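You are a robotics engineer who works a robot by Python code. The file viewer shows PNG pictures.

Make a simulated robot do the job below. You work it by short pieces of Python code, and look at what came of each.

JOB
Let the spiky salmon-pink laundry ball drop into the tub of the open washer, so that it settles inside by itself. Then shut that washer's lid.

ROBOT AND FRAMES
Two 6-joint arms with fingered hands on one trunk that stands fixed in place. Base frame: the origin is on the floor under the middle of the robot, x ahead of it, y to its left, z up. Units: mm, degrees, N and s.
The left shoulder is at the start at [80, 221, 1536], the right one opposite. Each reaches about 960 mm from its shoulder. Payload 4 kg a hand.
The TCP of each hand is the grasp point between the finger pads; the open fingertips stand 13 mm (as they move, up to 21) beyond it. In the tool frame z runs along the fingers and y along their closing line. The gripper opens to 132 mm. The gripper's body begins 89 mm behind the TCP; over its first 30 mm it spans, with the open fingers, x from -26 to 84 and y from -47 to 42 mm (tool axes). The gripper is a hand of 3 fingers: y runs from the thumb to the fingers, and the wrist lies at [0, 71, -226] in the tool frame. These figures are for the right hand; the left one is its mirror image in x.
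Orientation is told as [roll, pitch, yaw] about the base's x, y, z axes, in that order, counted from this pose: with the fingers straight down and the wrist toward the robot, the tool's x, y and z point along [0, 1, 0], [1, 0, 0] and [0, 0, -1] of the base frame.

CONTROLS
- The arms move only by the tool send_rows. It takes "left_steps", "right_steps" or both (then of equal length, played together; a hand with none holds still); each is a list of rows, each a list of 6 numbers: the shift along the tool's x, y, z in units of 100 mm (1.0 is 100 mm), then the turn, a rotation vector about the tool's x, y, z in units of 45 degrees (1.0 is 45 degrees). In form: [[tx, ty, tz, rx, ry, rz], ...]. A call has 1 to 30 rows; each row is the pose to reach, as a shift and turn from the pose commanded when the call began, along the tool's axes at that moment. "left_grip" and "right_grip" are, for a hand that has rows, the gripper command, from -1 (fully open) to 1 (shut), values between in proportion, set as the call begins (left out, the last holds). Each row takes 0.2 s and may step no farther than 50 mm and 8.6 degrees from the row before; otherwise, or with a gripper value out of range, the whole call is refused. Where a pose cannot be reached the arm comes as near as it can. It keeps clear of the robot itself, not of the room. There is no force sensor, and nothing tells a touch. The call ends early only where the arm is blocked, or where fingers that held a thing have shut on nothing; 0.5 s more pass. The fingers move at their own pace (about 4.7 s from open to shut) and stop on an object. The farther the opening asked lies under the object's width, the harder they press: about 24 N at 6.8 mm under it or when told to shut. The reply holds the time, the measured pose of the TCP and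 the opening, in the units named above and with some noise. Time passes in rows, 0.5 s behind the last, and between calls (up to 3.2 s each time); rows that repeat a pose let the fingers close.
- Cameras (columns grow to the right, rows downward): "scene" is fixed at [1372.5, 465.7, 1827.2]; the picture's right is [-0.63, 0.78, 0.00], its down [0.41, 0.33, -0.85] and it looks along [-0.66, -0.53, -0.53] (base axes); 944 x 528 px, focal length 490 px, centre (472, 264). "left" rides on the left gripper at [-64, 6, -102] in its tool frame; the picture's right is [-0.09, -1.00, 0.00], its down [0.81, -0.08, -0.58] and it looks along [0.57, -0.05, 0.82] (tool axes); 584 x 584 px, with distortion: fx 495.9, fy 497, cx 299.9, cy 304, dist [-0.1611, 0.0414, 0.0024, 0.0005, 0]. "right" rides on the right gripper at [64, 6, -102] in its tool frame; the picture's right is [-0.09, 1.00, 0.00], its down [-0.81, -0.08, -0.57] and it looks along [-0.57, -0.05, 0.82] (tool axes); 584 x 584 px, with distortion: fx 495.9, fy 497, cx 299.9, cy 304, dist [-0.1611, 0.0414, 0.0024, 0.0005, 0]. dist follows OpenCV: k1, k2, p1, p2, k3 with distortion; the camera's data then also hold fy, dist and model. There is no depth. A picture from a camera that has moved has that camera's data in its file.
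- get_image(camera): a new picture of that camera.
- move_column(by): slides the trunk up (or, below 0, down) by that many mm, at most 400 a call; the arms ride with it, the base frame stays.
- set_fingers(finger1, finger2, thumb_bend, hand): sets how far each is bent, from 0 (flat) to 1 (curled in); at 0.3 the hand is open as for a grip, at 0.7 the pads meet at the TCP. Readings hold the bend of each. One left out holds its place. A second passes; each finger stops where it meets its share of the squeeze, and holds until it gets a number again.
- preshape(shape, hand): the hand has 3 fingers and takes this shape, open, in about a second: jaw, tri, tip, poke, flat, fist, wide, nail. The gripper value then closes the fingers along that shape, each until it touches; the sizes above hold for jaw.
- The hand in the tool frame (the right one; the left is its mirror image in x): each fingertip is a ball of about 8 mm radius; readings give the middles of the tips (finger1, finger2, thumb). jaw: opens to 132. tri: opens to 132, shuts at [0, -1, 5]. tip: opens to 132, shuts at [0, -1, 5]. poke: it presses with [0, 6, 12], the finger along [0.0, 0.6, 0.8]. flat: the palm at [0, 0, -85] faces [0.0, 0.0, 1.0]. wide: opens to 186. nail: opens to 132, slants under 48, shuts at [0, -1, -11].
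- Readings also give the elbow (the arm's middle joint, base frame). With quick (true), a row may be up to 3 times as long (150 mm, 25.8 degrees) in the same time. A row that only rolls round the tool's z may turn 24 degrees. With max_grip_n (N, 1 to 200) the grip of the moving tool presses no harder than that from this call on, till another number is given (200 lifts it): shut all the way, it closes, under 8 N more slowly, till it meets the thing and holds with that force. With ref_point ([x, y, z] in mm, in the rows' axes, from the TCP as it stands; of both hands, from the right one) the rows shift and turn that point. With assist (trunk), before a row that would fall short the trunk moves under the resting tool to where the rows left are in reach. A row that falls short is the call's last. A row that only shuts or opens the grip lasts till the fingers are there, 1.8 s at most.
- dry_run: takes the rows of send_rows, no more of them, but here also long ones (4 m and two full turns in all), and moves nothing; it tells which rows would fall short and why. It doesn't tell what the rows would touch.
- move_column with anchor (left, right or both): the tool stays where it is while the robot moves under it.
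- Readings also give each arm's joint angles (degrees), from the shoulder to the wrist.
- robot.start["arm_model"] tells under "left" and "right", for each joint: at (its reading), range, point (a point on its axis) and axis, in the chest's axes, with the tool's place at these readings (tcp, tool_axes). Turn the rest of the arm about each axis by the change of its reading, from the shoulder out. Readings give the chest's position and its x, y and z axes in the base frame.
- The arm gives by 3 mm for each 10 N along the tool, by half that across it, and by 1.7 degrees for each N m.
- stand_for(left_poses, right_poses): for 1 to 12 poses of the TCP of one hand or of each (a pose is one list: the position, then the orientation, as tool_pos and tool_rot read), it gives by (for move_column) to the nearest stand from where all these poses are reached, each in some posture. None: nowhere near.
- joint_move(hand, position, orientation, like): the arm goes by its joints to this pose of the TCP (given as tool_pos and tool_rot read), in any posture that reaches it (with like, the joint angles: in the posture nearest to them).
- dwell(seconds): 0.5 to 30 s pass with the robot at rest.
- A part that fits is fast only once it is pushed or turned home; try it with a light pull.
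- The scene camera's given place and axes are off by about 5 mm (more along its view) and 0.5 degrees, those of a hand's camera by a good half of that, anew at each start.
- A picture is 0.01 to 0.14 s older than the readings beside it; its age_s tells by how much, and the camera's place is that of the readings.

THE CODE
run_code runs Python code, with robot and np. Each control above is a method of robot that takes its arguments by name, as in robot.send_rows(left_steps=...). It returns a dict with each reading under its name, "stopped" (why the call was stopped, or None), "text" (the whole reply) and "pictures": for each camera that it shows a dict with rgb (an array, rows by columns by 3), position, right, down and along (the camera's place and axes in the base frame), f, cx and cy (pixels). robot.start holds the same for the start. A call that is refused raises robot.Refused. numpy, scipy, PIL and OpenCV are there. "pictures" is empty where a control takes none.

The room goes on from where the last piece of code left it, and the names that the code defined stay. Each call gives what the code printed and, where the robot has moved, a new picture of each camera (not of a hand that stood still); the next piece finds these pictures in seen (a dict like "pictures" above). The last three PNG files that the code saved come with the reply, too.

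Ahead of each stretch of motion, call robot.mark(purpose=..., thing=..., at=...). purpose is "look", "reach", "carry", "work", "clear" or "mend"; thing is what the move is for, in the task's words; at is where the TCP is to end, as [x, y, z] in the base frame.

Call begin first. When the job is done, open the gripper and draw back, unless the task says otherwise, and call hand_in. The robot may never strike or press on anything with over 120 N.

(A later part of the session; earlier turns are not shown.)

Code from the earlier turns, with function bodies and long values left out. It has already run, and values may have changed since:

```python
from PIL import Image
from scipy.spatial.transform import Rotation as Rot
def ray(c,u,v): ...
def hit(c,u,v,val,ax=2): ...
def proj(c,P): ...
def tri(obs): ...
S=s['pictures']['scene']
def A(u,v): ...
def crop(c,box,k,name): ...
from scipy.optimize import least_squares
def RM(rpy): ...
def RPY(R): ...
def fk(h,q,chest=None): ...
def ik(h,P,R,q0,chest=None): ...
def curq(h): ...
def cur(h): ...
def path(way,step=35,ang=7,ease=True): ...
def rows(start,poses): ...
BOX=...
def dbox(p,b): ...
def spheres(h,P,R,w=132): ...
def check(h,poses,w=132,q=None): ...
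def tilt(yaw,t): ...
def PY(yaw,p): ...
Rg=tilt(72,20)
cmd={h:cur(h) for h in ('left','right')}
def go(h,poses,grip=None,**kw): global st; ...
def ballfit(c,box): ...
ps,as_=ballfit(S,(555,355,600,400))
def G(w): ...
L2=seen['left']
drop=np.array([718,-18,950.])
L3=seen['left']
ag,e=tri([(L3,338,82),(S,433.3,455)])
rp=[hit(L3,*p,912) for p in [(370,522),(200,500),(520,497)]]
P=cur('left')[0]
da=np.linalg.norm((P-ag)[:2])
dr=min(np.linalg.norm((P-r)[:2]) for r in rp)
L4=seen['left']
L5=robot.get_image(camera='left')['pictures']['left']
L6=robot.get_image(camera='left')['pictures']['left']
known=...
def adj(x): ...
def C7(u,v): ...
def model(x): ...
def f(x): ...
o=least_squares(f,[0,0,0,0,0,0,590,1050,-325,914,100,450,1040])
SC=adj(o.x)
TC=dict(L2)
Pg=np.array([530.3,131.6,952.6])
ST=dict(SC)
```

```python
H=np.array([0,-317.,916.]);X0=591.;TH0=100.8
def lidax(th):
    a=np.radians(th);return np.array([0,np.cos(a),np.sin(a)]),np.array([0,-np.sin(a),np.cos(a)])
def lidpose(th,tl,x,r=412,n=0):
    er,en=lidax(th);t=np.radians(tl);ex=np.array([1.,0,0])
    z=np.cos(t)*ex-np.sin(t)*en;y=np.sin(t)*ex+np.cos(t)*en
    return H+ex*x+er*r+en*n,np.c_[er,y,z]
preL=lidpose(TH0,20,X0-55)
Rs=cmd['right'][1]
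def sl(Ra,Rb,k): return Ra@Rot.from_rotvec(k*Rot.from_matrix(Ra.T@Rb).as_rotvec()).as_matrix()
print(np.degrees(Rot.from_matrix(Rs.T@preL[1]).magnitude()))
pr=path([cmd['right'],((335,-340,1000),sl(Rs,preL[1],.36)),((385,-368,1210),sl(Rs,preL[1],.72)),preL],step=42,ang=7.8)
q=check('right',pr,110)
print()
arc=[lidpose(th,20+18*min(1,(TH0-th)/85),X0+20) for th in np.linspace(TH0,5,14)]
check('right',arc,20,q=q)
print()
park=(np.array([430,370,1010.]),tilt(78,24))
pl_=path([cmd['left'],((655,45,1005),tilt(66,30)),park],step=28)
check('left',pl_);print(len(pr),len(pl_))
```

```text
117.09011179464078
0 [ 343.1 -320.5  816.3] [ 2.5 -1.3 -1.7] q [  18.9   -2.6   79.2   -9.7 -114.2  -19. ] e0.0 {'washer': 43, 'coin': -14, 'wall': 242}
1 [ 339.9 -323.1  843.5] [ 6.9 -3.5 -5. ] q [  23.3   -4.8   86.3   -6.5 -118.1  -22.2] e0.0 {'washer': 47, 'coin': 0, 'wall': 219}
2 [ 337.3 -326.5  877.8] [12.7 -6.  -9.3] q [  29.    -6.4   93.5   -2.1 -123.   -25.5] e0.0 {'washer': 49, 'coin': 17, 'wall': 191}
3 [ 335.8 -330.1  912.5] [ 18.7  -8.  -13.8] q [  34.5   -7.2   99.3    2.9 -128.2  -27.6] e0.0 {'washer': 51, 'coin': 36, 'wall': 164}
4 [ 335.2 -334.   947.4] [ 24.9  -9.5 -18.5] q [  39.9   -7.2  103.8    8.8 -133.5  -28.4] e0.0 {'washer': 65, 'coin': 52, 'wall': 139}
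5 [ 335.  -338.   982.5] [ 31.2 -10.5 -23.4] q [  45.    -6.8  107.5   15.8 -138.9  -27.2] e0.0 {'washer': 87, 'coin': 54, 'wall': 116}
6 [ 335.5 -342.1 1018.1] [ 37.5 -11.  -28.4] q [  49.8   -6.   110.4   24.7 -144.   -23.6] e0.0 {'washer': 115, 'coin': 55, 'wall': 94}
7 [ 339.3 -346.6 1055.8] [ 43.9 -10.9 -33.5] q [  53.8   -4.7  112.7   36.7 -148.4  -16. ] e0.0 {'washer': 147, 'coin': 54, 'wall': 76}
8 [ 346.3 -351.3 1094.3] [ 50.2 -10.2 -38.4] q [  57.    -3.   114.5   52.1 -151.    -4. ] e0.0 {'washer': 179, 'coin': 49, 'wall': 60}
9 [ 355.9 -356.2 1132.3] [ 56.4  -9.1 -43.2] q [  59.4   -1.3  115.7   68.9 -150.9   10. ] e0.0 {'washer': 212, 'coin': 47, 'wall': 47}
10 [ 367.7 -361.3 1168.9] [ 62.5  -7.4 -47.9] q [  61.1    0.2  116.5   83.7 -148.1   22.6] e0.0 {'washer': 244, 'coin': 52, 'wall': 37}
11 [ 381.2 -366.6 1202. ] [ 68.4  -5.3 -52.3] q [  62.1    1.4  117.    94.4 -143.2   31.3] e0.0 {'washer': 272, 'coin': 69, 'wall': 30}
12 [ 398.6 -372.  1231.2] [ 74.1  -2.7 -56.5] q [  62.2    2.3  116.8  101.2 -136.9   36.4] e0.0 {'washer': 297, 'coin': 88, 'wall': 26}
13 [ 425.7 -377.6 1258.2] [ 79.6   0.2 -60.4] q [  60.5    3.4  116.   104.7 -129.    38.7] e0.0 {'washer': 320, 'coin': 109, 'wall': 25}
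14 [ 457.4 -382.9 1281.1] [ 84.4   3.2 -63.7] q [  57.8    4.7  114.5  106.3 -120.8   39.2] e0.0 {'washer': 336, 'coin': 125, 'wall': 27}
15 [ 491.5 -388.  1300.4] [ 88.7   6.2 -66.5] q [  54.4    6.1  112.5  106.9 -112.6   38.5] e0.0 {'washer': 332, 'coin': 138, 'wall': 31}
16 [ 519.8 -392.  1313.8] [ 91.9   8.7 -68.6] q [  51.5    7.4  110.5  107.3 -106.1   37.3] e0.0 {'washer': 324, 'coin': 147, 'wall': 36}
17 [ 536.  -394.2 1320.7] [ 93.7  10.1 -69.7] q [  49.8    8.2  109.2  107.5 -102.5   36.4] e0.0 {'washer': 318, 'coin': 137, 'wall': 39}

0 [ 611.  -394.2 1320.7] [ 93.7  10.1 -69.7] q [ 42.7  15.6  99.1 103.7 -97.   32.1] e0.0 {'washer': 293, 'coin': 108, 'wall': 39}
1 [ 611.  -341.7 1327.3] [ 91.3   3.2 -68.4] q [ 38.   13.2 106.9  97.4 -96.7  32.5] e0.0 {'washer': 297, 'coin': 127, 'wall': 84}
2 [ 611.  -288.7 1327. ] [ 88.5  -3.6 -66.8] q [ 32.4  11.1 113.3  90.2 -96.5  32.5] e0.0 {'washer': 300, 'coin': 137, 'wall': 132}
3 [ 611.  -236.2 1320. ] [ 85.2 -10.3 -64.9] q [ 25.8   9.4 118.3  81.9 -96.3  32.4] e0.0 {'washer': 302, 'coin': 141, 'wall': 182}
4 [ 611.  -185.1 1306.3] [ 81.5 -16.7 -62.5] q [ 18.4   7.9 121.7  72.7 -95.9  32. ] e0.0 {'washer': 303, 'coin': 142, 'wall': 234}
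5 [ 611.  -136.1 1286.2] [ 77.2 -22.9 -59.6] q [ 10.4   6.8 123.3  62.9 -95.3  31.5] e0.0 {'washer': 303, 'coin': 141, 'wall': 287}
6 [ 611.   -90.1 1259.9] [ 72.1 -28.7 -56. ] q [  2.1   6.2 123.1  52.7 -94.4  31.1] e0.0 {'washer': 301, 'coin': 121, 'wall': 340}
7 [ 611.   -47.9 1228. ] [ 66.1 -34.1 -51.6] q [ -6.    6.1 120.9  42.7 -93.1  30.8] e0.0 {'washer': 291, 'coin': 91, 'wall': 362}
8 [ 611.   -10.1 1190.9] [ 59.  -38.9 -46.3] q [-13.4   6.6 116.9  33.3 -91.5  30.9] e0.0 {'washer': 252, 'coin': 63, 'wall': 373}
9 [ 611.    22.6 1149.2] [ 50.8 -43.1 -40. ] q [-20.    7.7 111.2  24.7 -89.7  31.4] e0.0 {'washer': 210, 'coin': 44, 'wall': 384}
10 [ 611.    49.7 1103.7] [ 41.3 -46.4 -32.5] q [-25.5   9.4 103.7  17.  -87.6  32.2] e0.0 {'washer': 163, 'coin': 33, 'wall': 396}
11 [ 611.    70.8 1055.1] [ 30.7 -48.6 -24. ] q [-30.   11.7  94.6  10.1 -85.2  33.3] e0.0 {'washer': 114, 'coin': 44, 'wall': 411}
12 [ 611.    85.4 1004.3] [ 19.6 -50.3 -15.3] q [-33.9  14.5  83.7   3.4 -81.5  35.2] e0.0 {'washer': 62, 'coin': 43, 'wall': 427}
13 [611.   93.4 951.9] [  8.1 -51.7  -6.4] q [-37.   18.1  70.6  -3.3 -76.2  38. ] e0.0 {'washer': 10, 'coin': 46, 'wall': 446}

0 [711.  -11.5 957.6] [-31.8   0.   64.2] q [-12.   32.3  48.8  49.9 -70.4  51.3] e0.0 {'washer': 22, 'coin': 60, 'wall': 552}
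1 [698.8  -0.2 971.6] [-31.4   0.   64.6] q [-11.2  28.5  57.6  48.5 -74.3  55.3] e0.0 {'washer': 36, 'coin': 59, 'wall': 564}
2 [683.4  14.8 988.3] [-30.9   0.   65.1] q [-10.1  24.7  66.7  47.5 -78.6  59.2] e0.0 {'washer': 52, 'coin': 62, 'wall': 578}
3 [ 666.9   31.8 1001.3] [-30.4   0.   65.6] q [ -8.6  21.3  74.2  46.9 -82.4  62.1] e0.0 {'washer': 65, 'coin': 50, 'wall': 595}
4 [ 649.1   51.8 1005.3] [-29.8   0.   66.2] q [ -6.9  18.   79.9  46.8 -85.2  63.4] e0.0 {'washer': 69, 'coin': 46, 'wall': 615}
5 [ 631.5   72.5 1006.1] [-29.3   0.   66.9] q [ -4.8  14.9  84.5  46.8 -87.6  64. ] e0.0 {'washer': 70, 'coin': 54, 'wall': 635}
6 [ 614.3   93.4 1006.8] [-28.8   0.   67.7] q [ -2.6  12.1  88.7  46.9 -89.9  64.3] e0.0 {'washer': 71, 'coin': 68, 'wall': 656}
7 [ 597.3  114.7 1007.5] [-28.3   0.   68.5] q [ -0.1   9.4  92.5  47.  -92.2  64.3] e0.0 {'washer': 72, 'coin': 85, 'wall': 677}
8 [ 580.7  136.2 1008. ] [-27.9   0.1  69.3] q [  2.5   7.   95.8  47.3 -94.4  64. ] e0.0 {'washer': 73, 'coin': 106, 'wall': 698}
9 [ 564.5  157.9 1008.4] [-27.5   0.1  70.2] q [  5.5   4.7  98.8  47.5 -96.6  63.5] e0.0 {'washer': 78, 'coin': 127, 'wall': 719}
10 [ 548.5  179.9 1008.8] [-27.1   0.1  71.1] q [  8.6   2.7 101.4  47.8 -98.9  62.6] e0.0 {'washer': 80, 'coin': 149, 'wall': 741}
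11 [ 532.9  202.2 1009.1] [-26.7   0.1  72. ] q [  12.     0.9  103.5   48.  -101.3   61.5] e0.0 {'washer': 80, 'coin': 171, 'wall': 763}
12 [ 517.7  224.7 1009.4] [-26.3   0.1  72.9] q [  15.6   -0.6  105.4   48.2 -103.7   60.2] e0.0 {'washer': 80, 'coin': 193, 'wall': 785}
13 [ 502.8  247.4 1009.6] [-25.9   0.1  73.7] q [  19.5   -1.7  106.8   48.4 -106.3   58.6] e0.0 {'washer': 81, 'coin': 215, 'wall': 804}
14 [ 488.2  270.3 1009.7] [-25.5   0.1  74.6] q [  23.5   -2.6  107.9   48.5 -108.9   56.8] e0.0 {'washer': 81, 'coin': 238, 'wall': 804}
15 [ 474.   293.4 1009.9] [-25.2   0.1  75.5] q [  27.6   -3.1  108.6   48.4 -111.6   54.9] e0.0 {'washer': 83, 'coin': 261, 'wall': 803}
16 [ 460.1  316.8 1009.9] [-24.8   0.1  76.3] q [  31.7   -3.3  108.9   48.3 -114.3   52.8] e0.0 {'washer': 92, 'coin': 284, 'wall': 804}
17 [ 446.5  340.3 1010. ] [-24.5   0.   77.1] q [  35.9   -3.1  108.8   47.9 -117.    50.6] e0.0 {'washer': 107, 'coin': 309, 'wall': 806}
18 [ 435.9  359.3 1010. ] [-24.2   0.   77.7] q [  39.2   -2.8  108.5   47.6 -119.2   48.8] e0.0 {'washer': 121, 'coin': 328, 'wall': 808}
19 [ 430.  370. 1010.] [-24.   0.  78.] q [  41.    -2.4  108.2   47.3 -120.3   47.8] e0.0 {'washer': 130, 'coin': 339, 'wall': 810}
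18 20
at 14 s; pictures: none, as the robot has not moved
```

```python
print('coin',[hit(SC,*A(*p),921) for p in [(938,603),(1000,555)]])
qa=curq('right');qb,_=ik('right',*preL,[49.8,8.2,109.2,107.5,-102.5,36.4])
qa,_=ik('right',*cmd['right'],qa)
def qs(x,t): return qa+(qb-qa)*t+4*t*(1-t)*(x[:6]+x[6:]*(2*t-1))
T=np.linspace(0,1,21)
def cost(x):
    r=[x*0.25];PP=[];RR=[]
    for t in T:
        q=qs(x,t);P,R,pts=fk('right',q);PP.append(P);RR.append(R)
        sp=spheres('right',P,R,132)
        hand=min(min(dbox(c,BOX[k]) for k in ('washer','coin'))-rr for c,rr in sp[:-1])
        wr=dbox(sp[-1][0],BOX['coin'])-65
        wall=min(dbox(c,BOX['wall'])-rr for c,rr in sp)
        r.append([2*max(0,min(55,30+200*t)-hand),2*max(0,min(25,-22+260*t)-wr),max(0,35-wall),8*max(0,abs(q[4])-110)*(t>0)])
    PP=np.array(PP);r.append(np.diff(PP,axis=0).ravel()*.6);r.append(np.diff(PP,2,axis=0).ravel()*2)
    RR=Rot.from_matrix(RR);r.append((RR[1:]*RR[:-1].inv()).magnitude()*150)
    return np.concatenate(r)
o2=least_squares(cost,np.zeros(12));print(o2.x)
way=[cmd['right']]+[fk('right',qs(o2.x,t))[:2] for t in np.linspace(0,1,9)[1:-1]]+[preL]
pr=path(way,step=42,ang=7.8);check('right',pr,132)
park=(np.array([440,335,1000.]),tilt(85,30))
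for stp in np.arange(20,45,.25):
    pl_=path([cmd['left'],((655,45,1000),tilt(68,31)),park],step=stp)
    if len(pl_)==len(pr):break
check('left',pl_)
print(robot.dry_run(left_steps=rows(cmd['left'],pl_),right_steps=rows(cmd['right'],pr))['text'])
```

```text
coin [array([557.5, -42.1, 921. ]), array([470.3, -33.4, 921. ])]
[ 17.7 -32.7  43.9  -6.9  -2.8 -10.8   3.8   1.3  -3.2   7.5  -6.8   8.3]
0 [ 340.5 -320.3  809.1] [ 0.8 -2.6 -2. ] q [  18.2   -3.8   79.4   -9.9 -111.8  -17.2] e0.0 {'washer': 35, 'coin': -7, 'wall': 249}
1 [ 333.  -321.9  825.2] [ 2.4 -7.3 -5.5] q [  21.5   -8.3   87.4   -7.3 -111.2  -17.6] e0.0 {'washer': 43, 'coin': 20, 'wall': 239}
2 [ 326.9 -322.8  848. ] [  4.8 -13.1 -10.4] q [  25.6  -13.1   96.1   -3.5 -110.2  -17.9] e0.0 {'washer': 50, 'coin': 52, 'wall': 230}
3 [ 325.2 -322.5  874.2] [  7.8 -18.3 -15.8] q [  29.4  -17.   103.7    0.8 -109.5  -17.4] e0.0 {'washer': 53, 'coin': 57, 'wall': 223}
4 [ 324.4 -320.6  904.8] [ 11.5 -23.  -22. ] q [  33.1  -20.7  111.1    5.6 -109.3  -16.2] e0.0 {'washer': 59, 'coin': 57, 'wall': 220}
5 [ 324.1 -318.5  936.6] [ 16.1 -26.9 -28.9] q [  36.9  -24.   117.7   10.8 -109.2  -14.8] e0.0 {'washer': 79, 'coin': 62, 'wall': 218}
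6 [ 327.8 -316.4  969.1] [ 21.7 -30.1 -36.4] q [  40.4  -26.5  123.3   16.5 -109.2  -12.8] e0.0 {'washer': 106, 'coin': 63, 'wall': 217}
7 [ 335.2 -314.8 1002.2] [ 28.2 -32.2 -44.5] q [  43.5  -28.1  127.9   22.7 -109.4  -10. ] e0.0 {'washer': 133, 'coin': 62, 'wall': 216}
8 [ 343.5 -314.6 1034.5] [ 35.5 -33.1 -52.8] q [  46.7  -29.1  131.7   29.4 -109.7   -7.2] e0.0 {'washer': 159, 'coin': 60, 'wall': 213}
9 [ 354.5 -314.9 1066.5] [ 43.2 -32.6 -60.9] q [  49.4  -29.4  134.5   36.6 -110.    -3.5] e0.0 {'washer': 161, 'coin': 56, 'wall': 210}
10 [ 366.8 -315.6 1097. ] [ 50.9 -30.7 -68.2] q [  51.7  -28.9  136.3   44.3 -110.1    0.5] e0.0 {'washer': 171, 'coin': 52, 'wall': 205}
11 [ 381.  -319.2 1126.1] [ 58.3 -27.4 -74.2] q [  53.8  -27.3  136.9   52.5 -110.3    4.9] e0.0 {'washer': 188, 'coin': 55, 'wall': 195}
12 [ 396.5 -324.3 1153.8] [ 64.9 -23.  -78.4] q [  55.2  -24.8  136.3   60.9 -110.2    9.7] e0.0 {'washer': 210, 'coin': 56, 'wall': 182}
13 [ 413.4 -332.3 1179.6] [ 70.9 -17.9 -80.7] q [  56.   -21.2  134.3   69.5 -109.9   14.6] e0.0 {'washer': 236, 'coin': 51, 'wall': 164}
14 [ 432. -342. 1205.] [ 76.1 -12.3 -81.2] q [  56.1  -16.8  131.3   77.9 -109.3   19.5] e0.0 {'washer': 265, 'coin': 61, 'wall': 142}
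15 [ 452.5 -354.3 1229.9] [ 80.9  -6.7 -80.2] q [  55.6  -11.6  127.1   85.9 -108.2   24.1] e0.0 {'washer': 296, 'coin': 85, 'wall': 117}
16 [ 475.9 -367.3 1256.7] [ 85.2  -1.  -77.8] q [  54.3   -5.7  122.1   93.5 -106.8   28.6] e0.0 {'washer': 315, 'coin': 104, 'wall': 90}
17 [ 502.1 -379.8 1285.3] [ 89.    4.3 -74.3] q [  52.4    0.6  116.6  100.3 -105.1   32.8] e0.0 {'washer': 335, 'coin': 124, 'wall': 65}
18 [ 523.7 -389.1 1308. ] [ 92.    8.1 -71.4] q [  50.8    5.5  111.9  105.  -103.5   35.4] e0.0 {'washer': 324, 'coin': 140, 'wall': 48}
19 [ 536.  -394.2 1320.7] [ 93.7  10.1 -69.7] q [  49.8    8.2  109.2  107.5 -102.5   36.4] e0.0 {'washer': 318, 'coin': 137, 'wall': 39}
0 [711.3 -11.8 956.7] [-31.9   0.   64.4] q [-12.   32.3  48.6  50.  -70.   51.2] e0.0 {'washer': 21, 'coin': 59, 'wall': 552}
1 [699.7  -0.8 969. ] [-31.7   0.   65.1] q [-11.3  28.4  57.2  48.7 -73.2  55.1] e0.0 {'washer': 33, 'coin': 59, 'wall': 563}
2 [685.1  13.3 983.8] [-31.5   0.   66.1] q [-10.3  24.5  66.   47.6 -76.7  59. ] e0.0 {'washer': 48, 'coin': 61, 'wall': 576}
3 [669.6  29.1 995.6] [-31.2   0.   67. ] q [ -9.1  21.   73.5  47.  -79.7  62. ] e0.0 {'washer': 60, 'coin': 53, 'wall': 592}
4 [ 653.    47.3 1000. ] [-31.   -0.   68.1] q [ -7.5  17.6  79.3  46.7 -81.8  63.6] e0.0 {'washer': 64, 'coin': 47, 'wall': 609}
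5 [ 636.4   66.1 1000. ] [-30.8  -0.   69.3] q [ -5.8  14.3  83.9  46.6 -83.3  64.4] e0.0 {'washer': 64, 'coin': 50, 'wall': 628}
6 [ 620.    85.2 1000. ] [-30.6  -0.   70.5] q [ -3.9  11.2  88.1  46.7 -84.8  64.8] e0.0 {'washer': 64, 'coin': 61, 'wall': 646}
7 [ 603.9  104.5 1000. ] [-30.5  -0.   71.7] q [ -1.7   8.3  91.9  46.8 -86.1  64.9] e0.0 {'washer': 64, 'coin': 76, 'wall': 665}
8 [ 588.  124. 1000.] [-30.4  -0.   72.9] q [  0.6   5.6  95.4  46.9 -87.5  64.7] e0.0 {'washer': 64, 'coin': 92, 'wall': 684}
9 [ 572.3  143.8 1000. ] [-30.3  -0.   74.1] q [  3.2   3.   98.5  47.2 -88.8  64.3] e0.0 {'washer': 66, 'coin': 112, 'wall': 704}
10 [ 557.   163.7 1000. ] [-30.3  -0.   75.3] q [  6.    0.6 101.3  47.5 -90.3  63.5] e0.0 {'washer': 71, 'coin': 131, 'wall': 723}
11 [ 541.8  183.8 1000. ] [-30.2  -0.   76.6] q [  9.   -1.6 103.7  47.9 -91.8  62.5] e0.0 {'washer': 71, 'coin': 151, 'wall': 743}
12 [ 527.   204.1 1000. ] [-30.2  -0.   77.8] q [ 12.3  -3.6 105.8  48.2 -93.4  61.3] e0.0 {'washer': 71, 'coin': 171, 'wall': 763}
13 [ 512.4  224.5 1000. ] [-30.2   0.   79. ] q [ 15.9  -5.3 107.6  48.6 -95.2  59.8] e0.0 {'washer': 71, 'coin': 191, 'wall': 783}
14 [ 498.   245.2 1000. ] [-30.2   0.   80.2] q [ 19.7  -6.8 109.1  49.  -97.1  58.1] e0.0 {'washer': 71, 'coin': 211, 'wall': 793}
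15 [ 484.   266.1 1000. ] [-30.1   0.   81.4] q [ 23.8  -8.  110.2  49.3 -99.3  56.3] e0.0 {'washer': 71, 'coin': 232, 'wall': 790}
16 [ 470.1  287.1 1000. ] [-30.1   0.   82.5] q [  27.9   -8.8  111.1   49.6 -101.5   54.3] e0.0 {'washer': 72, 'coin': 253, 'wall': 786}
17 [ 456.6  308.3 1000. ] [-30.1   0.   83.6] q [  32.3   -9.3  111.6   49.8 -103.9   52.2] e0.0 {'washer': 79, 'coin': 274, 'wall': 783}
18 [ 445.9  325.4 1000. ] [-30.    0.   84.5] q [  35.7   -9.5  111.8   49.9 -105.9   50.6] e0.0 {'washer': 88, 'coin': 292, 'wall': 781}
19 [ 440.  335. 1000.] [-30.   0.  85.] q [  37.7   -9.5  111.8   49.9 -107.    49.6] e0.0 {'washer': 95, 'coin': 301, 'wall': 780}
right hand would fall short: row 7, 8, 9, 10, 11, 12, 13, 14, 15, 16, 17, 18, 19, 20 (row 7: the arm would meet the robot's body; short by 33.0 mm and 8.0 degrees; another posture of the arm reaches the last pose; with assist the robot looks for a place from which the rows are in reach)
left fingertips at the last pose, as now bent (base frame): [[458.0, 394.0, 1003.0], [437.0, 395.0, 990.0], [436.0, 274.0, 998.0]]
right fingertips at the last pose, as now bent (base frame): [[565.0, -462.0, 1321.0], [565.0, -457.0, 1298.0], [513.0, -322.0, 1336.0]]
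at 14 s; pictures: scene
```

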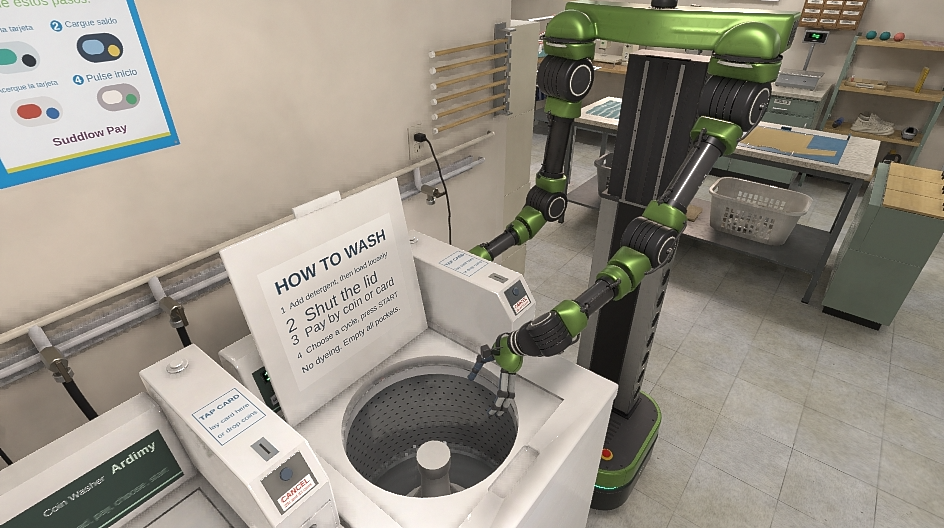

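```python
def cost2(x):
    return np.r_[cost(x),[4*max(0,fk('right',qs(x,t))[2][2][1]+168) for t in T]]
o2=least_squares(cost2,o2.x);print(o2.x)
way=[cmd['right']]+[fk('right',qs(o2.x,t))[:2] for t in np.linspace(0,1,9)[1:-1]]+[preL]
pr=path(way,step=42,ang=7.8);check('right',pr,132)
for stp in np.arange(20,45,.25):
    pl_=path([cmd['left'],((655,45,1000),tilt(68,31)),park],step=stp)
    if len(pl_)==len(pr):break
print(robot.dry_run(left_steps=rows(cmd['left'],pl_),right_steps=rows(cmd['right'],pr))['text'])
print(robot.dry_run(right_steps=rows(cmd['right'],pr[1::2]+[pr[-1]]+arc))['text'])
```

```text
[-10.8 -31.1  55.9 -15.2  -2.9  26.2  17.9  15.8  -6.6   3.3  -5.5  -5.1]
0 [ 340.9 -312.8  811.1] [-1.2 -2.5 -1.8] q [  15.6   -4.4   80.4  -10.  -112.2  -14.2] e0.0 {'washer': 35, 'coin': -7, 'wall': 264}
1 [ 333.8 -302.6  830.6] [-3.3 -7.3 -4.6] q [  13.8  -10.    89.9   -8.  -111.9   -8.7] e0.0 {'washer': 42, 'coin': 17, 'wall': 281}
2 [ 327.8 -291.4  858.6] [ -5.2 -13.3  -8.3] q [  11.3  -15.9  100.2   -5.7 -110.9   -1.4] e0.0 {'washer': 48, 'coin': 46, 'wall': 301}
3 [ 326.5 -282.4  890.7] [ -5.3 -19.1 -12.9] q [   9.3  -20.5  109.3   -2.9 -110.     5.8] e0.0 {'washer': 51, 'coin': 52, 'wall': 314}
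4 [ 326.4 -275.3  928.2] [ -2.9 -24.1 -19. ] q [   8.9  -24.2  118.     0.6 -109.9   11.7] e0.0 {'washer': 64, 'coin': 54, 'wall': 319}
5 [ 326.3 -269.4  966.1] [  1.3 -27.9 -26. ] q [   9.6  -27.3  125.8    4.6 -109.9   16.8] e0.0 {'washer': 95, 'coin': 58, 'wall': 319}
6 [ 328.3 -264.  1001.7] [  6.9 -30.6 -33.8] q [  10.9  -29.5  132.4    9.1 -109.6   21.4] e0.0 {'washer': 130, 'coin': 61, 'wall': 318}
7 [ 335.6 -259.  1037.1] [ 13.4 -32.  -42. ] q [  12.6  -30.3  138.    14.1 -109.8   25.9] e0.0 {'washer': 163, 'coin': 59, 'wall': 314}
8 [ 344.8 -256.  1070.4] [ 20.7 -32.  -50.2] q [  15.4  -30.4  142.5   19.6 -110.    29.6] e0.0 {'washer': 180, 'coin': 55, 'wall': 307}
9 [ 357.6 -254.2 1101.5] [ 28.1 -30.8 -57.8] q [  18.7  -29.3  145.8   25.9 -110.2   32.9] e0.0 {'washer': 187, 'coin': 50, 'wall': 298}
10 [ 373.6 -253.4 1130.6] [ 35.6 -28.5 -64.4] q [  22.3  -27.5  147.8   32.9 -110.2   35.9] e0.0 {'washer': 199, 'coin': 53, 'wall': 287}
11 [ 393.5 -256.9 1157.7] [ 42.9 -25.4 -69.7] q [  26.7  -24.5  148.3   40.8 -110.2   38.1] e0.0 {'washer': 215, 'coin': 60, 'wall': 271}
12 [ 415.9 -264.3 1183.1] [ 50.  -21.7 -73.5] q [  31.3  -20.7  147.1   49.4 -110.1   39.8] e0.0 {'washer': 235, 'coin': 56, 'wall': 249}
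13 [ 439.1 -276.3 1206.6] [ 56.7 -17.7 -75.7] q [  35.8  -16.3  144.3   58.4 -109.7   40.6] e0.0 {'washer': 259, 'coin': 55, 'wall': 222}
14 [ 461.3 -292.4 1228.6] [ 63.2 -13.7 -76.4] q [  40.   -11.6  140.1   67.4 -109.1   40.8] e0.0 {'washer': 284, 'coin': 74, 'wall': 191}
15 [ 480.2 -310.3 1249.7] [ 69.4  -9.5 -76.2] q [  43.4   -7.2  135.1   76.1 -108.3   40.5] e0.0 {'washer': 311, 'coin': 100, 'wall': 158}
16 [ 496.8 -330.2 1269.4] [ 75.3  -5.2 -75.3] q [  46.    -2.8  129.3   84.3 -107.2   39.8] e0.0 {'washer': 336, 'coin': 125, 'wall': 125}
17 [ 510.9 -349.7 1286.9] [ 81.   -0.6 -74. ] q [  47.8    1.   123.3   91.9 -105.8   39. ] e0.0 {'washer': 341, 'coin': 137, 'wall': 95}
18 [ 523.3 -369.3 1303. ] [ 86.6   4.3 -72.3] q [  49.     4.4  117.1   99.  -104.2   38.1] e0.0 {'washer': 330, 'coin': 143, 'wall': 68}
19 [ 531.8 -385.2 1314.6] [ 91.1   8.1 -70.7] q [  49.6    6.8  112.1  104.5 -103.    37.1] e0.0 {'washer': 323, 'coin': 145, 'wall': 49}
20 [ 536.  -394.2 1320.7] [ 93.7  10.1 -69.7] q [  49.8    8.2  109.2  107.5 -102.5   36.4] e0.0 {'washer': 318, 'coin': 137, 'wall': 39}
right hand would fall short: row 9, 10, 11, 12, 13, 14, 15, 16, 17, 18, 19, 20, 21 (row 9: the arm would meet the robot's body; short by 16.0 mm and 3.0 degrees; another posture of the arm reaches the last pose; with assist the robot looks for a place from which the rows are in reach)
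left fingertips at the last pose, as now bent (base frame): [[458.0, 394.0, 1003.0], [437.0, 395.0, 990.0], [436.0, 274.0, 998.0]]
right fingertips at the last pose, as now bent (base frame): [[565.0, -462.0, 1321.0], [565.0, -457.0, 1298.0], [513.0, -322.0, 1336.0]]
right hand would fall short: row 5, 6, 7, 8, 9, 10, 11, 12, 13, 14, 15, 16, 17, 23, 24, 25 (row 5: the arm would meet the robot's body; short by 52.0 mm and 12.0 degrees; the last pose is in reach with the trunk moved by 50.0 mm; with assist the robot looks for a place from which the rows are in reach)
right fingertips at the last pose, as now bent (base frame): [[660.0, 102.0, 1010.0], [660.0, 78.0, 1008.0], [568.0, 100.0, 892.0]]
at 14 s; pictures: scene
```

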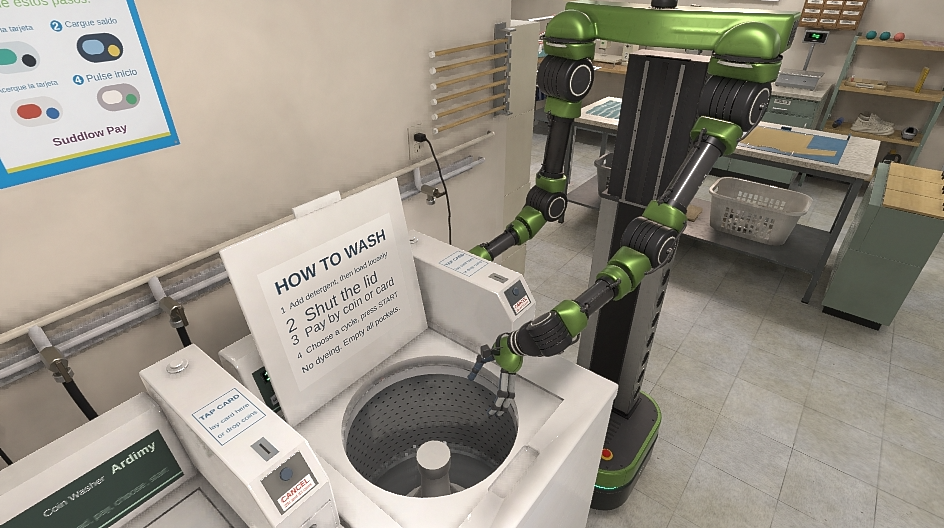

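```python
def cost3(x):
    return np.r_[cost(x),[4*max(0,fk('right',qs(x,t))[2][2][1]+166) for t in T],[15*max(0,qs(x,t)[2]-134) for t in T]]
res=[least_squares(cost3,x0,max_nfev=60) for x0 in (o2.x,np.array([0,-20,20,30,0,0,0,0,0,0,0,0.]),np.array([-20,-25,35,-20,0,40,0,0,0,0,0,0.]))]
for o_ in res: print(o_.cost,o_.x)
o3=min(res,key=lambda o:o.cost)
way=[cmd['right']]+[fk('right',qs(o3.x,t))[:2] for t in np.linspace(0,1,9)[1:-1]]+[preL]
pr=path(way,step=42,ang=7.8);check('right',pr,132)
for stp in np.arange(15,45,.25):
    pl_=path([cmd['left'],((655,45,1000),tilt(68,31)),park],step=stp)
    if len(pl_)==len(pr):break
print(robot.dry_run(left_steps=rows(cmd['left'],pl_),right_steps=rows(cmd['right'],pr))['text'])
```

```text
10310.5879968847 [ 10.5 -22.2  37.6  -5.1  -3.7  37.6  17.9   4.8  11.4   9.7  -7.1  12.6]
8894.66049099913 [ 37.8 -18.3  24.9  -1.2  -3.2 -28.   -5.1  -2.2   4.2  17.4  -7.3  29.3]
8894.660492123408 [ 37.8 -18.3  24.9  -1.2  -3.2 -28.   -5.1  -2.2   4.2  17.4  -7.3  29.3]
0 [ 341.4 -328.   805.6] [ 1.8 -2.2 -1.7] q [  19.9   -2.6   77.4  -10.4 -111.4  -19.5] e0.0 {'washer': 34, 'coin': -9, 'wall': 237}
1 [ 335.1 -342.8  814.8] [ 5.4 -5.9 -5. ] q [  26.3   -4.7   81.7   -8.4 -110.5  -24.1] e0.0 {'washer': 41, 'coin': 13, 'wall': 207}
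2 [ 329.7 -359.9  828.5] [  9.9 -10.5  -9.5] q [  34.1   -6.4   86.    -5.3 -110.   -29.5] e0.0 {'washer': 46, 'coin': 41, 'wall': 171}
3 [ 328.5 -375.   844.2] [ 14.1 -15.1 -14.6] q [  40.9   -7.6   89.5   -1.3 -109.8  -33.2] e0.0 {'washer': 49, 'coin': 61, 'wall': 143}
4 [ 328.8 -388.   863. ] [ 17.7 -19.9 -20.3] q [  46.7   -9.    93.5    3.  -109.6  -35. ] e0.0 {'washer': 52, 'coin': 59, 'wall': 124}
5 [ 329.5 -399.7  884.1] [ 21.2 -24.5 -26.5] q [  51.8  -10.7   97.7    7.7 -109.4  -35.6] e0.0 {'washer': 55, 'coin': 55, 'wall': 112}
6 [ 330.7 -411.   906.7] [ 25.1 -28.8 -33.3] q [  56.6  -12.1  101.5   12.7 -109.3  -35.5] e0.0 {'washer': 63, 'coin': 59, 'wall': 103}
7 [ 335.1 -422.2  931.9] [ 29.8 -32.5 -40.8] q [  60.6  -13.2  105.    18.2 -109.4  -34.3] e0.0 {'washer': 80, 'coin': 60, 'wall': 97}
8 [ 341.5 -432.7  959.6] [ 35.5 -35.5 -49. ] q [  63.8  -13.9  108.1   24.3 -109.6  -31.9] e0.0 {'washer': 104, 'coin': 61, 'wall': 93}
9 [ 348.2 -441.9  989.1] [ 42.1 -37.4 -57.8] q [  66.7  -14.5  111.1   30.7 -109.8  -28.7] e0.0 {'washer': 133, 'coin': 62, 'wall': 90}
10 [ 355.9 -451.1 1021.3] [ 49.6 -38.  -66.9] q [  69.   -14.7  113.8   37.7 -110.2  -24.6] e0.0 {'washer': 127, 'coin': 62, 'wall': 87}
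11 [ 364.7 -457.2 1055.2] [ 57.4 -36.9 -75.6] q [  70.7  -14.7  116.3   45.2 -110.5  -19.5] e0.0 {'washer': 131, 'coin': 62, 'wall': 86}
12 [ 374.5 -458.9 1090.1] [ 65.  -34.  -83.1] q [  71.5  -14.7  118.5   53.2 -110.6  -13.5] e0.0 {'washer': 149, 'coin': 62, 'wall': 85}
13 [ 385.7 -459.8 1126. ] [ 71.6 -29.4 -88.4] q [  71.7  -13.8  120.1   61.6 -110.7   -6.7] e0.0 {'washer': 177, 'coin': 63, 'wall': 82}
14 [ 398.4 -458.9 1159.8] [ 77.  -23.7 -91. ] q [  71.1  -12.1  120.8   69.9 -110.8    0.5] e0.0 {'washer': 211, 'coin': 47, 'wall': 75}
15 [ 412.6 -452.1 1191.5] [ 81.2 -17.5 -91.1] q [  69.5  -10.4  121.1   78.  -110.5    7.9] e0.0 {'washer': 246, 'coin': 49, 'wall': 70}
16 [ 428.6 -444.  1220. ] [ 84.4 -11.3 -89.3] q [  67.2   -8.   120.5   85.4 -109.8   14.9] e0.0 {'washer': 281, 'coin': 73, 'wall': 62}
17 [ 446.6 -434.3 1245.4] [ 87.   -5.4 -85.9] q [  64.2   -5.1  119.2   92.  -108.9   21.3] e0.0 {'washer': 313, 'coin': 103, 'wall': 54}
18 [ 468.4 -423.  1269.7] [ 89.2   0.  -81.3] q [  60.4   -1.7  117.1   97.9 -107.5   27.1] e0.0 {'washer': 328, 'coin': 114, 'wall': 47}
19 [ 496.6 -410.4 1294. ] [ 91.2   4.9 -76.1] q [  55.8    2.6  114.2  102.8 -105.4   32.3] e0.0 {'washer': 337, 'coin': 131, 'wall': 42}
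20 [ 521.5 -400.  1311.5] [ 92.8   8.3 -71.9] q [  51.9    6.2  111.2  105.9 -103.6   35.2] e0.0 {'washer': 325, 'coin': 143, 'wall': 39}
21 [ 536.  -394.2 1320.7] [ 93.7  10.1 -69.7] q [  49.8    8.2  109.2  107.5 -102.5   36.4] e0.0 {'washer': 318, 'coin': 137, 'wall': 39}
every row is in reach
left fingertips at the last pose, as now bent (base frame): [[458.0, 394.0, 1003.0], [437.0, 395.0, 990.0], [436.0, 274.0, 998.0]]
right fingertips at the last pose, as now bent (base frame): [[565.0, -462.0, 1321.0], [565.0, -457.0, 1298.0], [513.0, -322.0, 1336.0]]
at 14 s; pictures: scene
```

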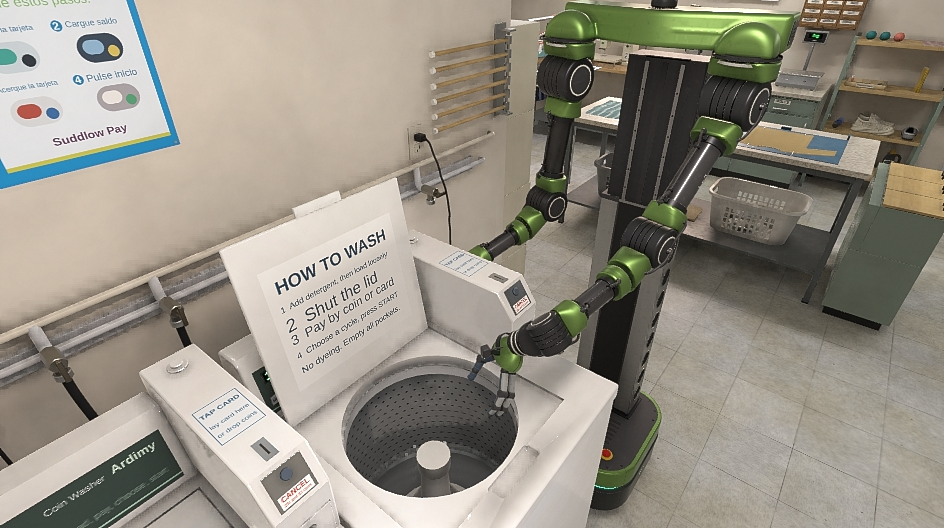

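```python
robot.mark(purpose='reach',thing="washer's lid",at=[611,-394,1321])
st=robot.send_rows(left_steps=rows(cmd['left'],pl_),right_steps=rows(cmd['right'],pr),left_grip=-1,right_grip=G(48))
print(st['text'],st['stopped'])
cmd['left']=pl_[-1];cmd['right']=pr[-1]
```

```text
time_s: 18.5
left_tool_pos: [439.8, 334.6, 1000.7]
left_tool_rot: [-30.2, 0.2, 84.9]
left_gripper_width: 131.9
left_shape: jaw
left_bend: [0.3, 0.3, 0.29]
left_fingertips: [[-12.2, 74.0, 4.9], [12.0, 74.6, 4.2], [0.2, -75.2, 3.7]]
left_joint angles: [37.9, -9.4, 0.0, 111.7, 50.3, -107.1, 49.5]
left_elbow: [61.6, 206.0, 1160.4]
right_tool_pos: [537.4, -394.0, 1322.7]
right_tool_rot: [94.0, 10.1, -69.7]
right_gripper_width: 47.4
right_shape: jaw
right_bend: [0.56, 0.56, 0.56]
right_fingertips: [[12.3, 31.1, 5.1], [-12.5, 31.7, 5.6], [1.3, -32.4, 4.3]]
right_joint angles: [49.5, 8.3, 0.0, 109.4, 107.7, -102.1, 36.4]
right_elbow: [140.6, -288.0, 1172.3]
left joints allow a turn about the tool's z of: [20.0, -90.0]
right joints allow a turn about the tool's z of: [130.0, -200.0]
trunk travel left (down, up): [-789.0, 51.0]
chest position: [1.8, -0.4, 1535.2]
chest axes: [[1.0, 0.0, -0.0014], [0.0, 1.0, 0.0004], [0.0014, -0.0004, 1.0]] None
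at 18 s; pictures: scene, right, left
```

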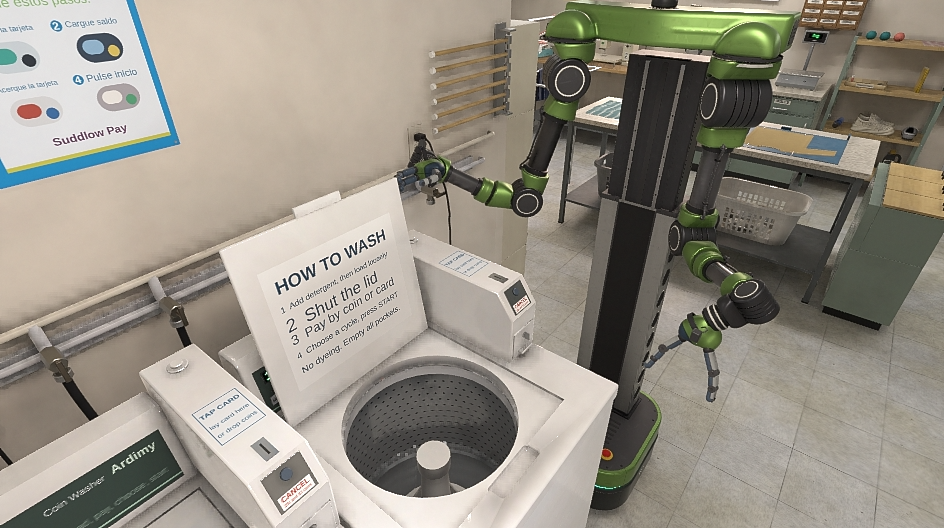

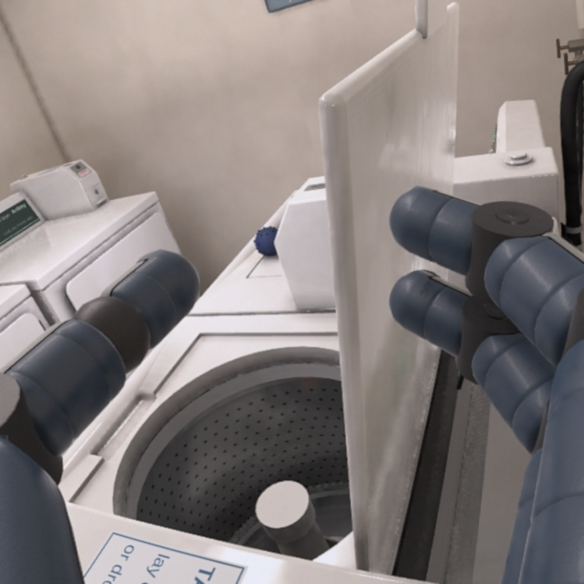

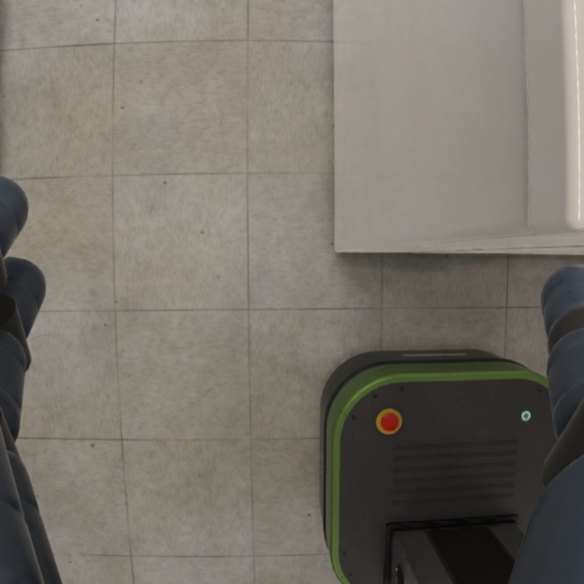

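```python
R1=seen['right']
crop(R1,(280,60,440,584),3,'a.png');crop(R1,(300,70,380,150),10,'b.png')
print(tri([(R1,320,98),(SC,*C7(1375,95))]))
for x in (586,591,596):
    E=[hit(R1,*p,x,0) for p in [(320,99),(343,99),(335,300),(354,300),(354,540),(365,540)]]
    print(x,E,np.degrees(np.arctan2(*(E[0]-E[4])[[2,1]])))
print('far',hit(R1,458,3,1049,0),'recess far',hit(R1,198,333,921),hit(R1,335,333,921))
print(robot.dry_run(right_steps=rows(cmd['right'],arc))['text'])
```

```text
(array([ 597.2, -387.9, 1355.9]), [array([ 2.9, -4.2]), array([0.5, 0.4])])
586 [array([ 586. , -390.8, 1356.2]), array([ 586. , -397.7, 1354.9]), array([ 586. , -377.7, 1285.7]), array([ 586. , -385. , 1285.4]), array([ 586. , -349.2, 1119.9]), array([ 586. , -356.3, 1121.9])] 99.97735274313226
591 [array([ 591. , -388.9, 1355.5]), array([ 591., -396., 1354.]), array([ 591. , -375.4, 1282.4]), array([ 591. , -382.9, 1282.1]), array([ 591. , -345.8, 1110.8]), array([ 591. , -353.2, 1112.9])] 99.97735274313224
596 [array([ 596. , -387. , 1354.7]), array([ 596. , -394.3, 1353.2]), array([ 596. , -373. , 1279.1]), array([ 596. , -380.8, 1278.8]), array([ 596. , -342.5, 1101.7]), array([ 596. , -350.1, 1103.9])] 99.97735274313223
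far [1049.  -395.3 1356.2] recess far [1046.9  133.4  921. ] [1045.5 -144.8  921. ]
every row is in reach
right fingertips at the last pose, as now bent (base frame): [[635.0, 105.0, 977.0], [635.0, 81.0, 975.0], [594.0, 97.0, 925.0]]
at 18 s; pictures: scene, a.png, b.png
```

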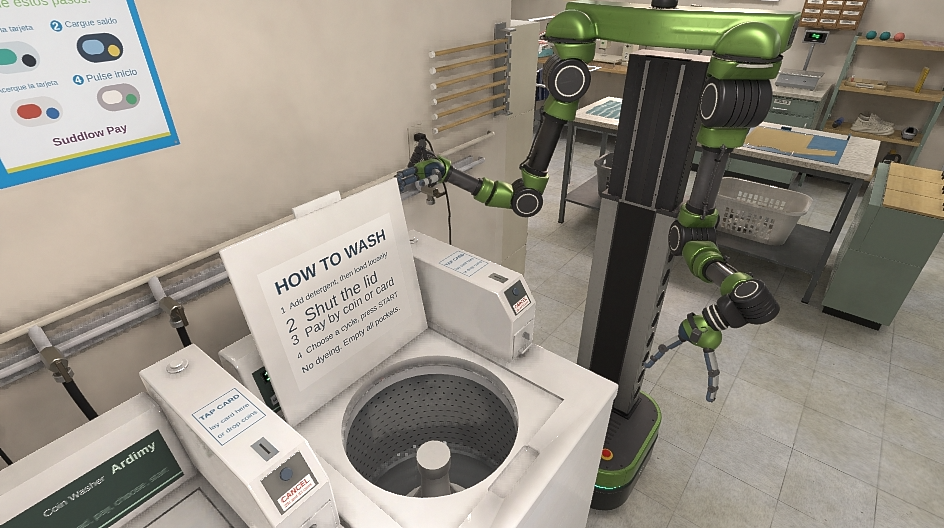

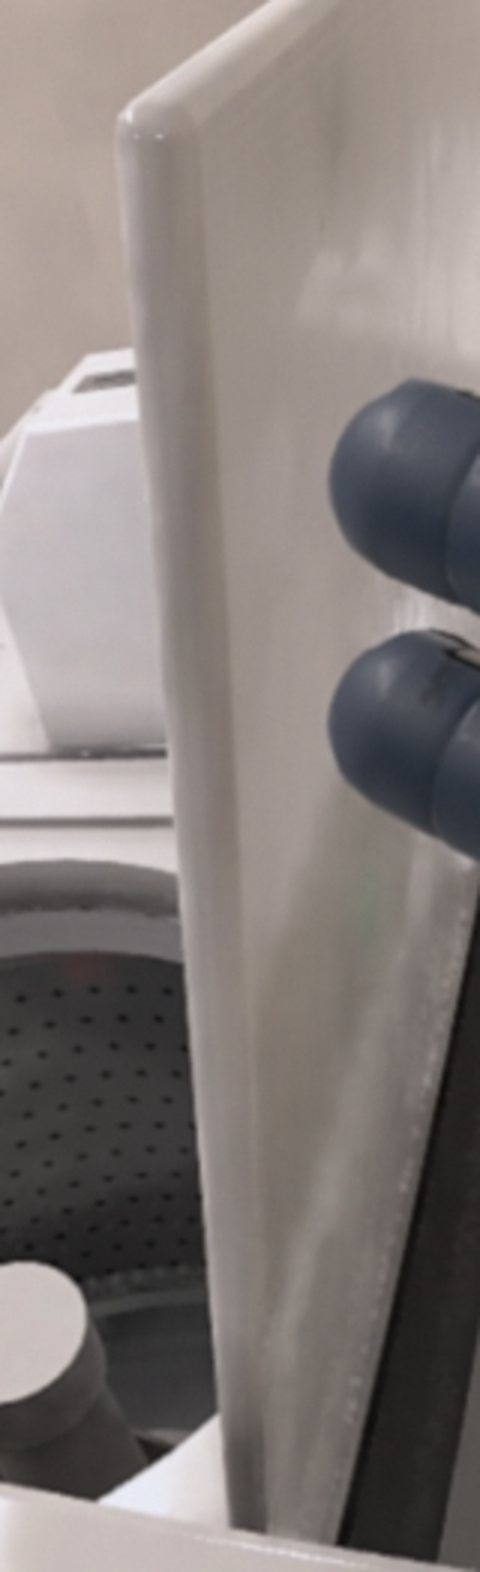

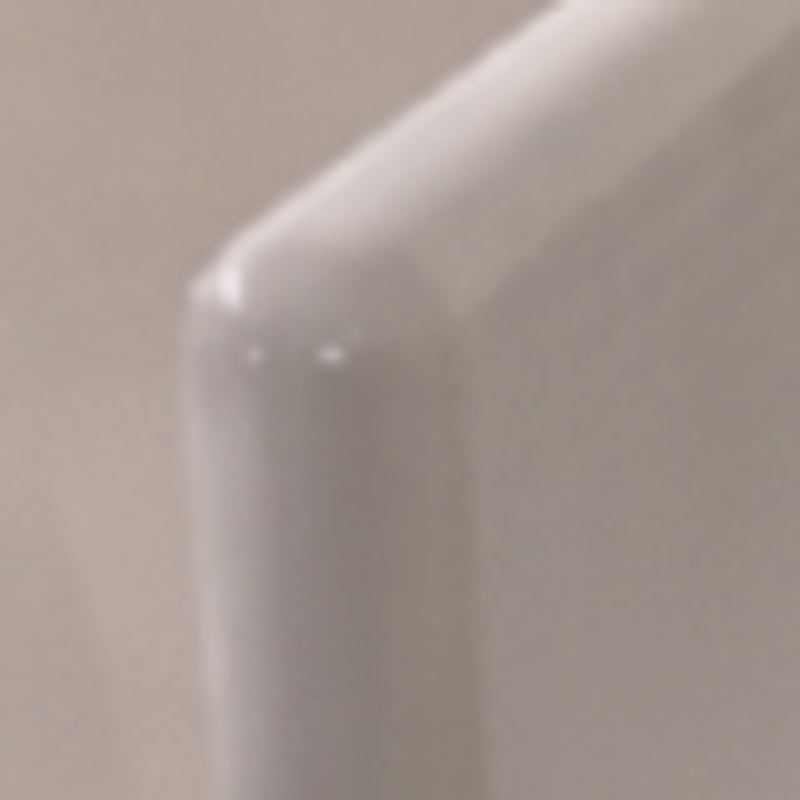

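```python
H=np.array([0,-316.,916.]);TH0=100.
g0=lidpose(TH0,20,616,410,2)
go('right',path([cmd['right'],g0],step=24),grip=G(30),max_grip_n=30)
go('right',[g0],grip=G(17))
```

```text
stopped None t 20.8 want [ 616.  -389.2 1319.4] [ 93.5   9.4 -69.7]
   tool_pos [616.0, -388.3, 1319.4]
   tool_rot [93.5, 9.6, -69.6]
   gripper_width 29.0
   bend [0.61, 0.61, 0.61]
   fingertips [[12.9, 23.2, 5.9], [-11.6, 23.1, 6.2], [0.0, -23.5, 3.7]]
   joint angles [41.7, 15.6, 0.0, 99.6, 102.9, -96.4, 31.8]
   chest [2.1, -0.4, 1535.2]
stopped None t 21.9 want [ 616.  -389.2 1319.4] [ 93.5   9.4 -69.7]
   tool_pos [615.4, -386.9, 1320.0]
   tool_rot [93.5, 9.6, -69.6]
   gripper_width 16.9
   bend [0.65, 0.65, 0.65]
   fingertips [[12.6, 17.0, 4.4], [-11.9, 16.7, 5.0], [0.1, -17.7, 4.4]]
   joint angles [41.7, 15.6, 0.0, 99.4, 102.9, -96.4, 31.7]
   chest [2.2, -0.5, 1535.2]
at 22 s; pictures: scene, right
```

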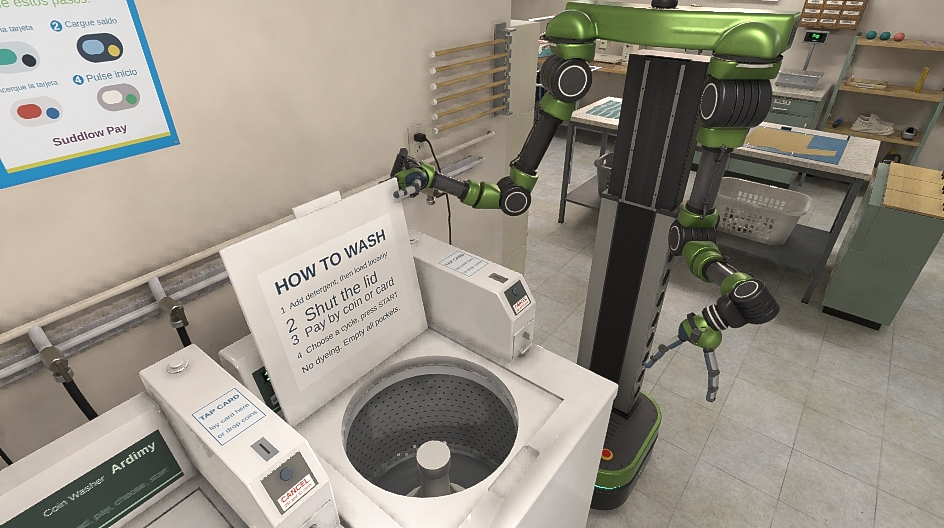

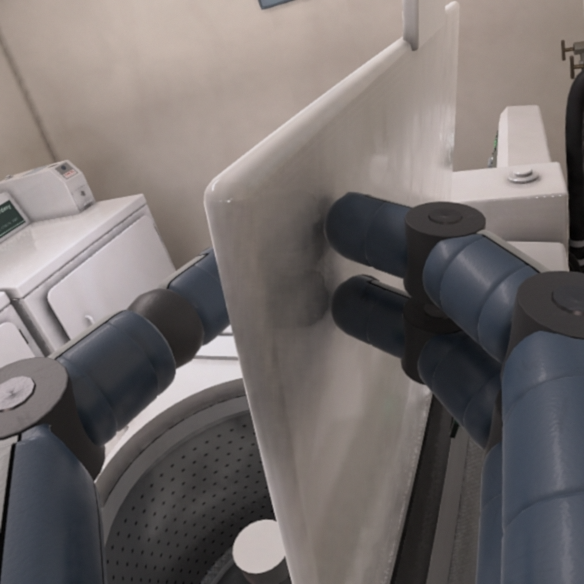

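```python
R2=seen['right']
print(tri([(R1,319,99),(R2,205,190)]))
P,Rr=cur('right');TR=dict(R2);TR['position']=Rr.T@(R2['position']-P)
for k in ('right','down','along'): TR[k]=Rr.T@R2[k]
print('distal',hit(TR,166,328,0,0),'middle hub',hit(TR,14,392,9,0),'hub edge',hit(TR,68,385,9,0),'finger hub',hit(TR,445,217,21,0))
def tl(th): return 20+18*min(1,(TH0-th)/85)
n=22;w=np.ones(n);w[:4]=[.3,.5,.7,.9];w[-3:]=[.85,.65,.4]
ths=TH0-(TH0-11)*np.cumsum(w)/w.sum()
arc=[lidpose(th,tl(th),616+2*(tl(th)-20)/18,410,2) for th in ths]
check('right',arc,17)
print(robot.dry_run(right_steps=rows(cmd['right'],arc))['text'])
```

```text
(array([ 586.4, -390.5, 1355.8]), [array([1. , 1.2]), array([-1.8, -2.1])])
distal [  0.  -30.3 -14.8] middle hub [  9.  -50.3 -42.5] hub edge [  9.  -40.1 -41.4] finger hub [ 21.   30.1 -13.8]
0 [ 616.  -379.4 1321.1] [ 93.    8.1 -69.5] q [ 40.8  15.4 100.4 101.5 -96.4  31.5] e0.0 {'washer': 293, 'coin': 110, 'wall': 52}
1 [ 616.1 -363.1 1323.3] [ 92.2   5.9 -69.1] q [ 39.4  14.7 102.8  99.5 -96.3  31.7] e0.0 {'washer': 294, 'coin': 116, 'wall': 66}
2 [ 616.2 -340.  1325.3] [ 91.1   2.9 -68.5] q [ 37.2  13.7 106.   96.6 -96.2  31.8] e0.0 {'washer': 296, 'coin': 124, 'wall': 86}
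3 [ 616.3 -310.4 1326. ] [ 89.6  -1.  -67.7] q [ 34.2  12.6 109.7  92.7 -96.   31.9] e0.0 {'washer': 298, 'coin': 130, 'wall': 113}
4 [ 616.4 -277.4 1324.2] [ 87.7  -5.2 -66.6] q [ 30.4  11.4 113.3  87.9 -95.9  31.9] e0.0 {'washer': 299, 'coin': 136, 'wall': 143}
5 [ 616.5 -244.7 1319.8] [ 85.7  -9.4 -65.4] q [ 26.4  10.3 116.3  82.7 -95.8  31.9] e0.0 {'washer': 301, 'coin': 137, 'wall': 175}
6 [ 616.6 -212.5 1312.7] [ 83.5 -13.4 -64. ] q [ 22.    9.4 118.8  77.2 -95.6  31.7] e0.0 {'washer': 301, 'coin': 138, 'wall': 207}
7 [ 616.7 -180.9 1303.1] [ 81.1 -17.4 -62.4] q [ 17.3   8.6 120.6  71.4 -95.4  31.5] e0.0 {'washer': 302, 'coin': 139, 'wall': 239}
8 [ 616.8 -150.3 1291. ] [ 78.4 -21.3 -60.6] q [ 12.4   8.  121.7  65.3 -95.1  31.2] e0.0 {'washer': 301, 'coin': 138, 'wall': 272}
9 [ 616.9 -120.6 1276.5] [ 75.5 -25.1 -58.6] q [  7.3   7.5 122.   59.1 -94.6  30.9] e0.0 {'washer': 301, 'coin': 135, 'wall': 305}
10 [ 617.   -92.3 1259.6] [ 72.2 -28.7 -56.2] q [  2.2   7.2 121.7  52.8 -94.1  30.7] e0.0 {'washer': 299, 'coin': 122, 'wall': 338}
11 [ 617.1  -65.4 1240.5] [ 68.6 -32.1 -53.6] q [ -2.8   7.1 120.6  46.5 -93.3  30.5] e0.0 {'washer': 297, 'coin': 104, 'wall': 357}
12 [ 617.2  -40.1 1219.3] [ 64.6 -35.4 -50.6] q [ -7.6   7.2 118.8  40.5 -92.5  30.4] e0.0 {'washer': 283, 'coin': 84, 'wall': 365}
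13 [ 617.3  -16.6 1196.1] [ 60.2 -38.4 -47.3] q [-12.1   7.6 116.2  34.7 -91.5  30.5] e0.0 {'washer': 259, 'coin': 67, 'wall': 372}
14 [ 617.5    4.9 1171.2] [ 55.3 -41.2 -43.5] q [-16.3   8.1 113.   29.1 -90.5  30.6] e0.0 {'washer': 233, 'coin': 52, 'wall': 379}
15 [ 617.6   24.4 1144.5] [ 49.9 -43.6 -39.3] q [-20.2   8.9 109.1  23.9 -89.3  30.9] e0.0 {'washer': 206, 'coin': 42, 'wall': 386}
16 [ 617.7   41.7 1116.4] [ 44.  -45.7 -34.6] q [-23.6  10.  104.5  19.1 -88.   31.4] e0.0 {'washer': 177, 'coin': 34, 'wall': 394}
17 [ 617.8   56.6 1087. ] [ 37.6 -47.5 -29.6] q [-26.7  11.2  99.3  14.5 -86.6  32. ] e0.0 {'washer': 147, 'coin': 33, 'wall': 403}
18 [ 617.9   69.2 1056.5] [ 30.8 -48.7 -24.2] q [-29.4  12.8  93.4  10.3 -85.   32.7] e0.0 {'washer': 116, 'coin': 42, 'wall': 412}
19 [ 618.    77.9 1029.8] [ 24.8 -49.5 -19.4] q [-31.4  14.3  87.8   6.9 -83.5  33.5] e0.0 {'washer': 89, 'coin': 46, 'wall': 421}
20 [ 618.    83.3 1009.1] [ 20.3 -50.2 -15.9] q [-32.9  15.5  83.2   4.1 -81.7  34.3] e0.0 {'washer': 69, 'coin': 41, 'wall': 428}
21 [618.   86.1 996.2] [ 17.5 -50.7 -13.7] q [-33.8  16.3  80.2   2.4 -80.4  34.9] e0.0 {'washer': 56, 'coin': 39, 'wall': 432}
every row is in reach
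right fingertips at the last pose, as now bent (base frame): [[632.0, 97.0, 1011.0], [632.0, 74.0, 1006.0], [610.0, 91.0, 982.0]]
at 22 s; pictures: scene
```

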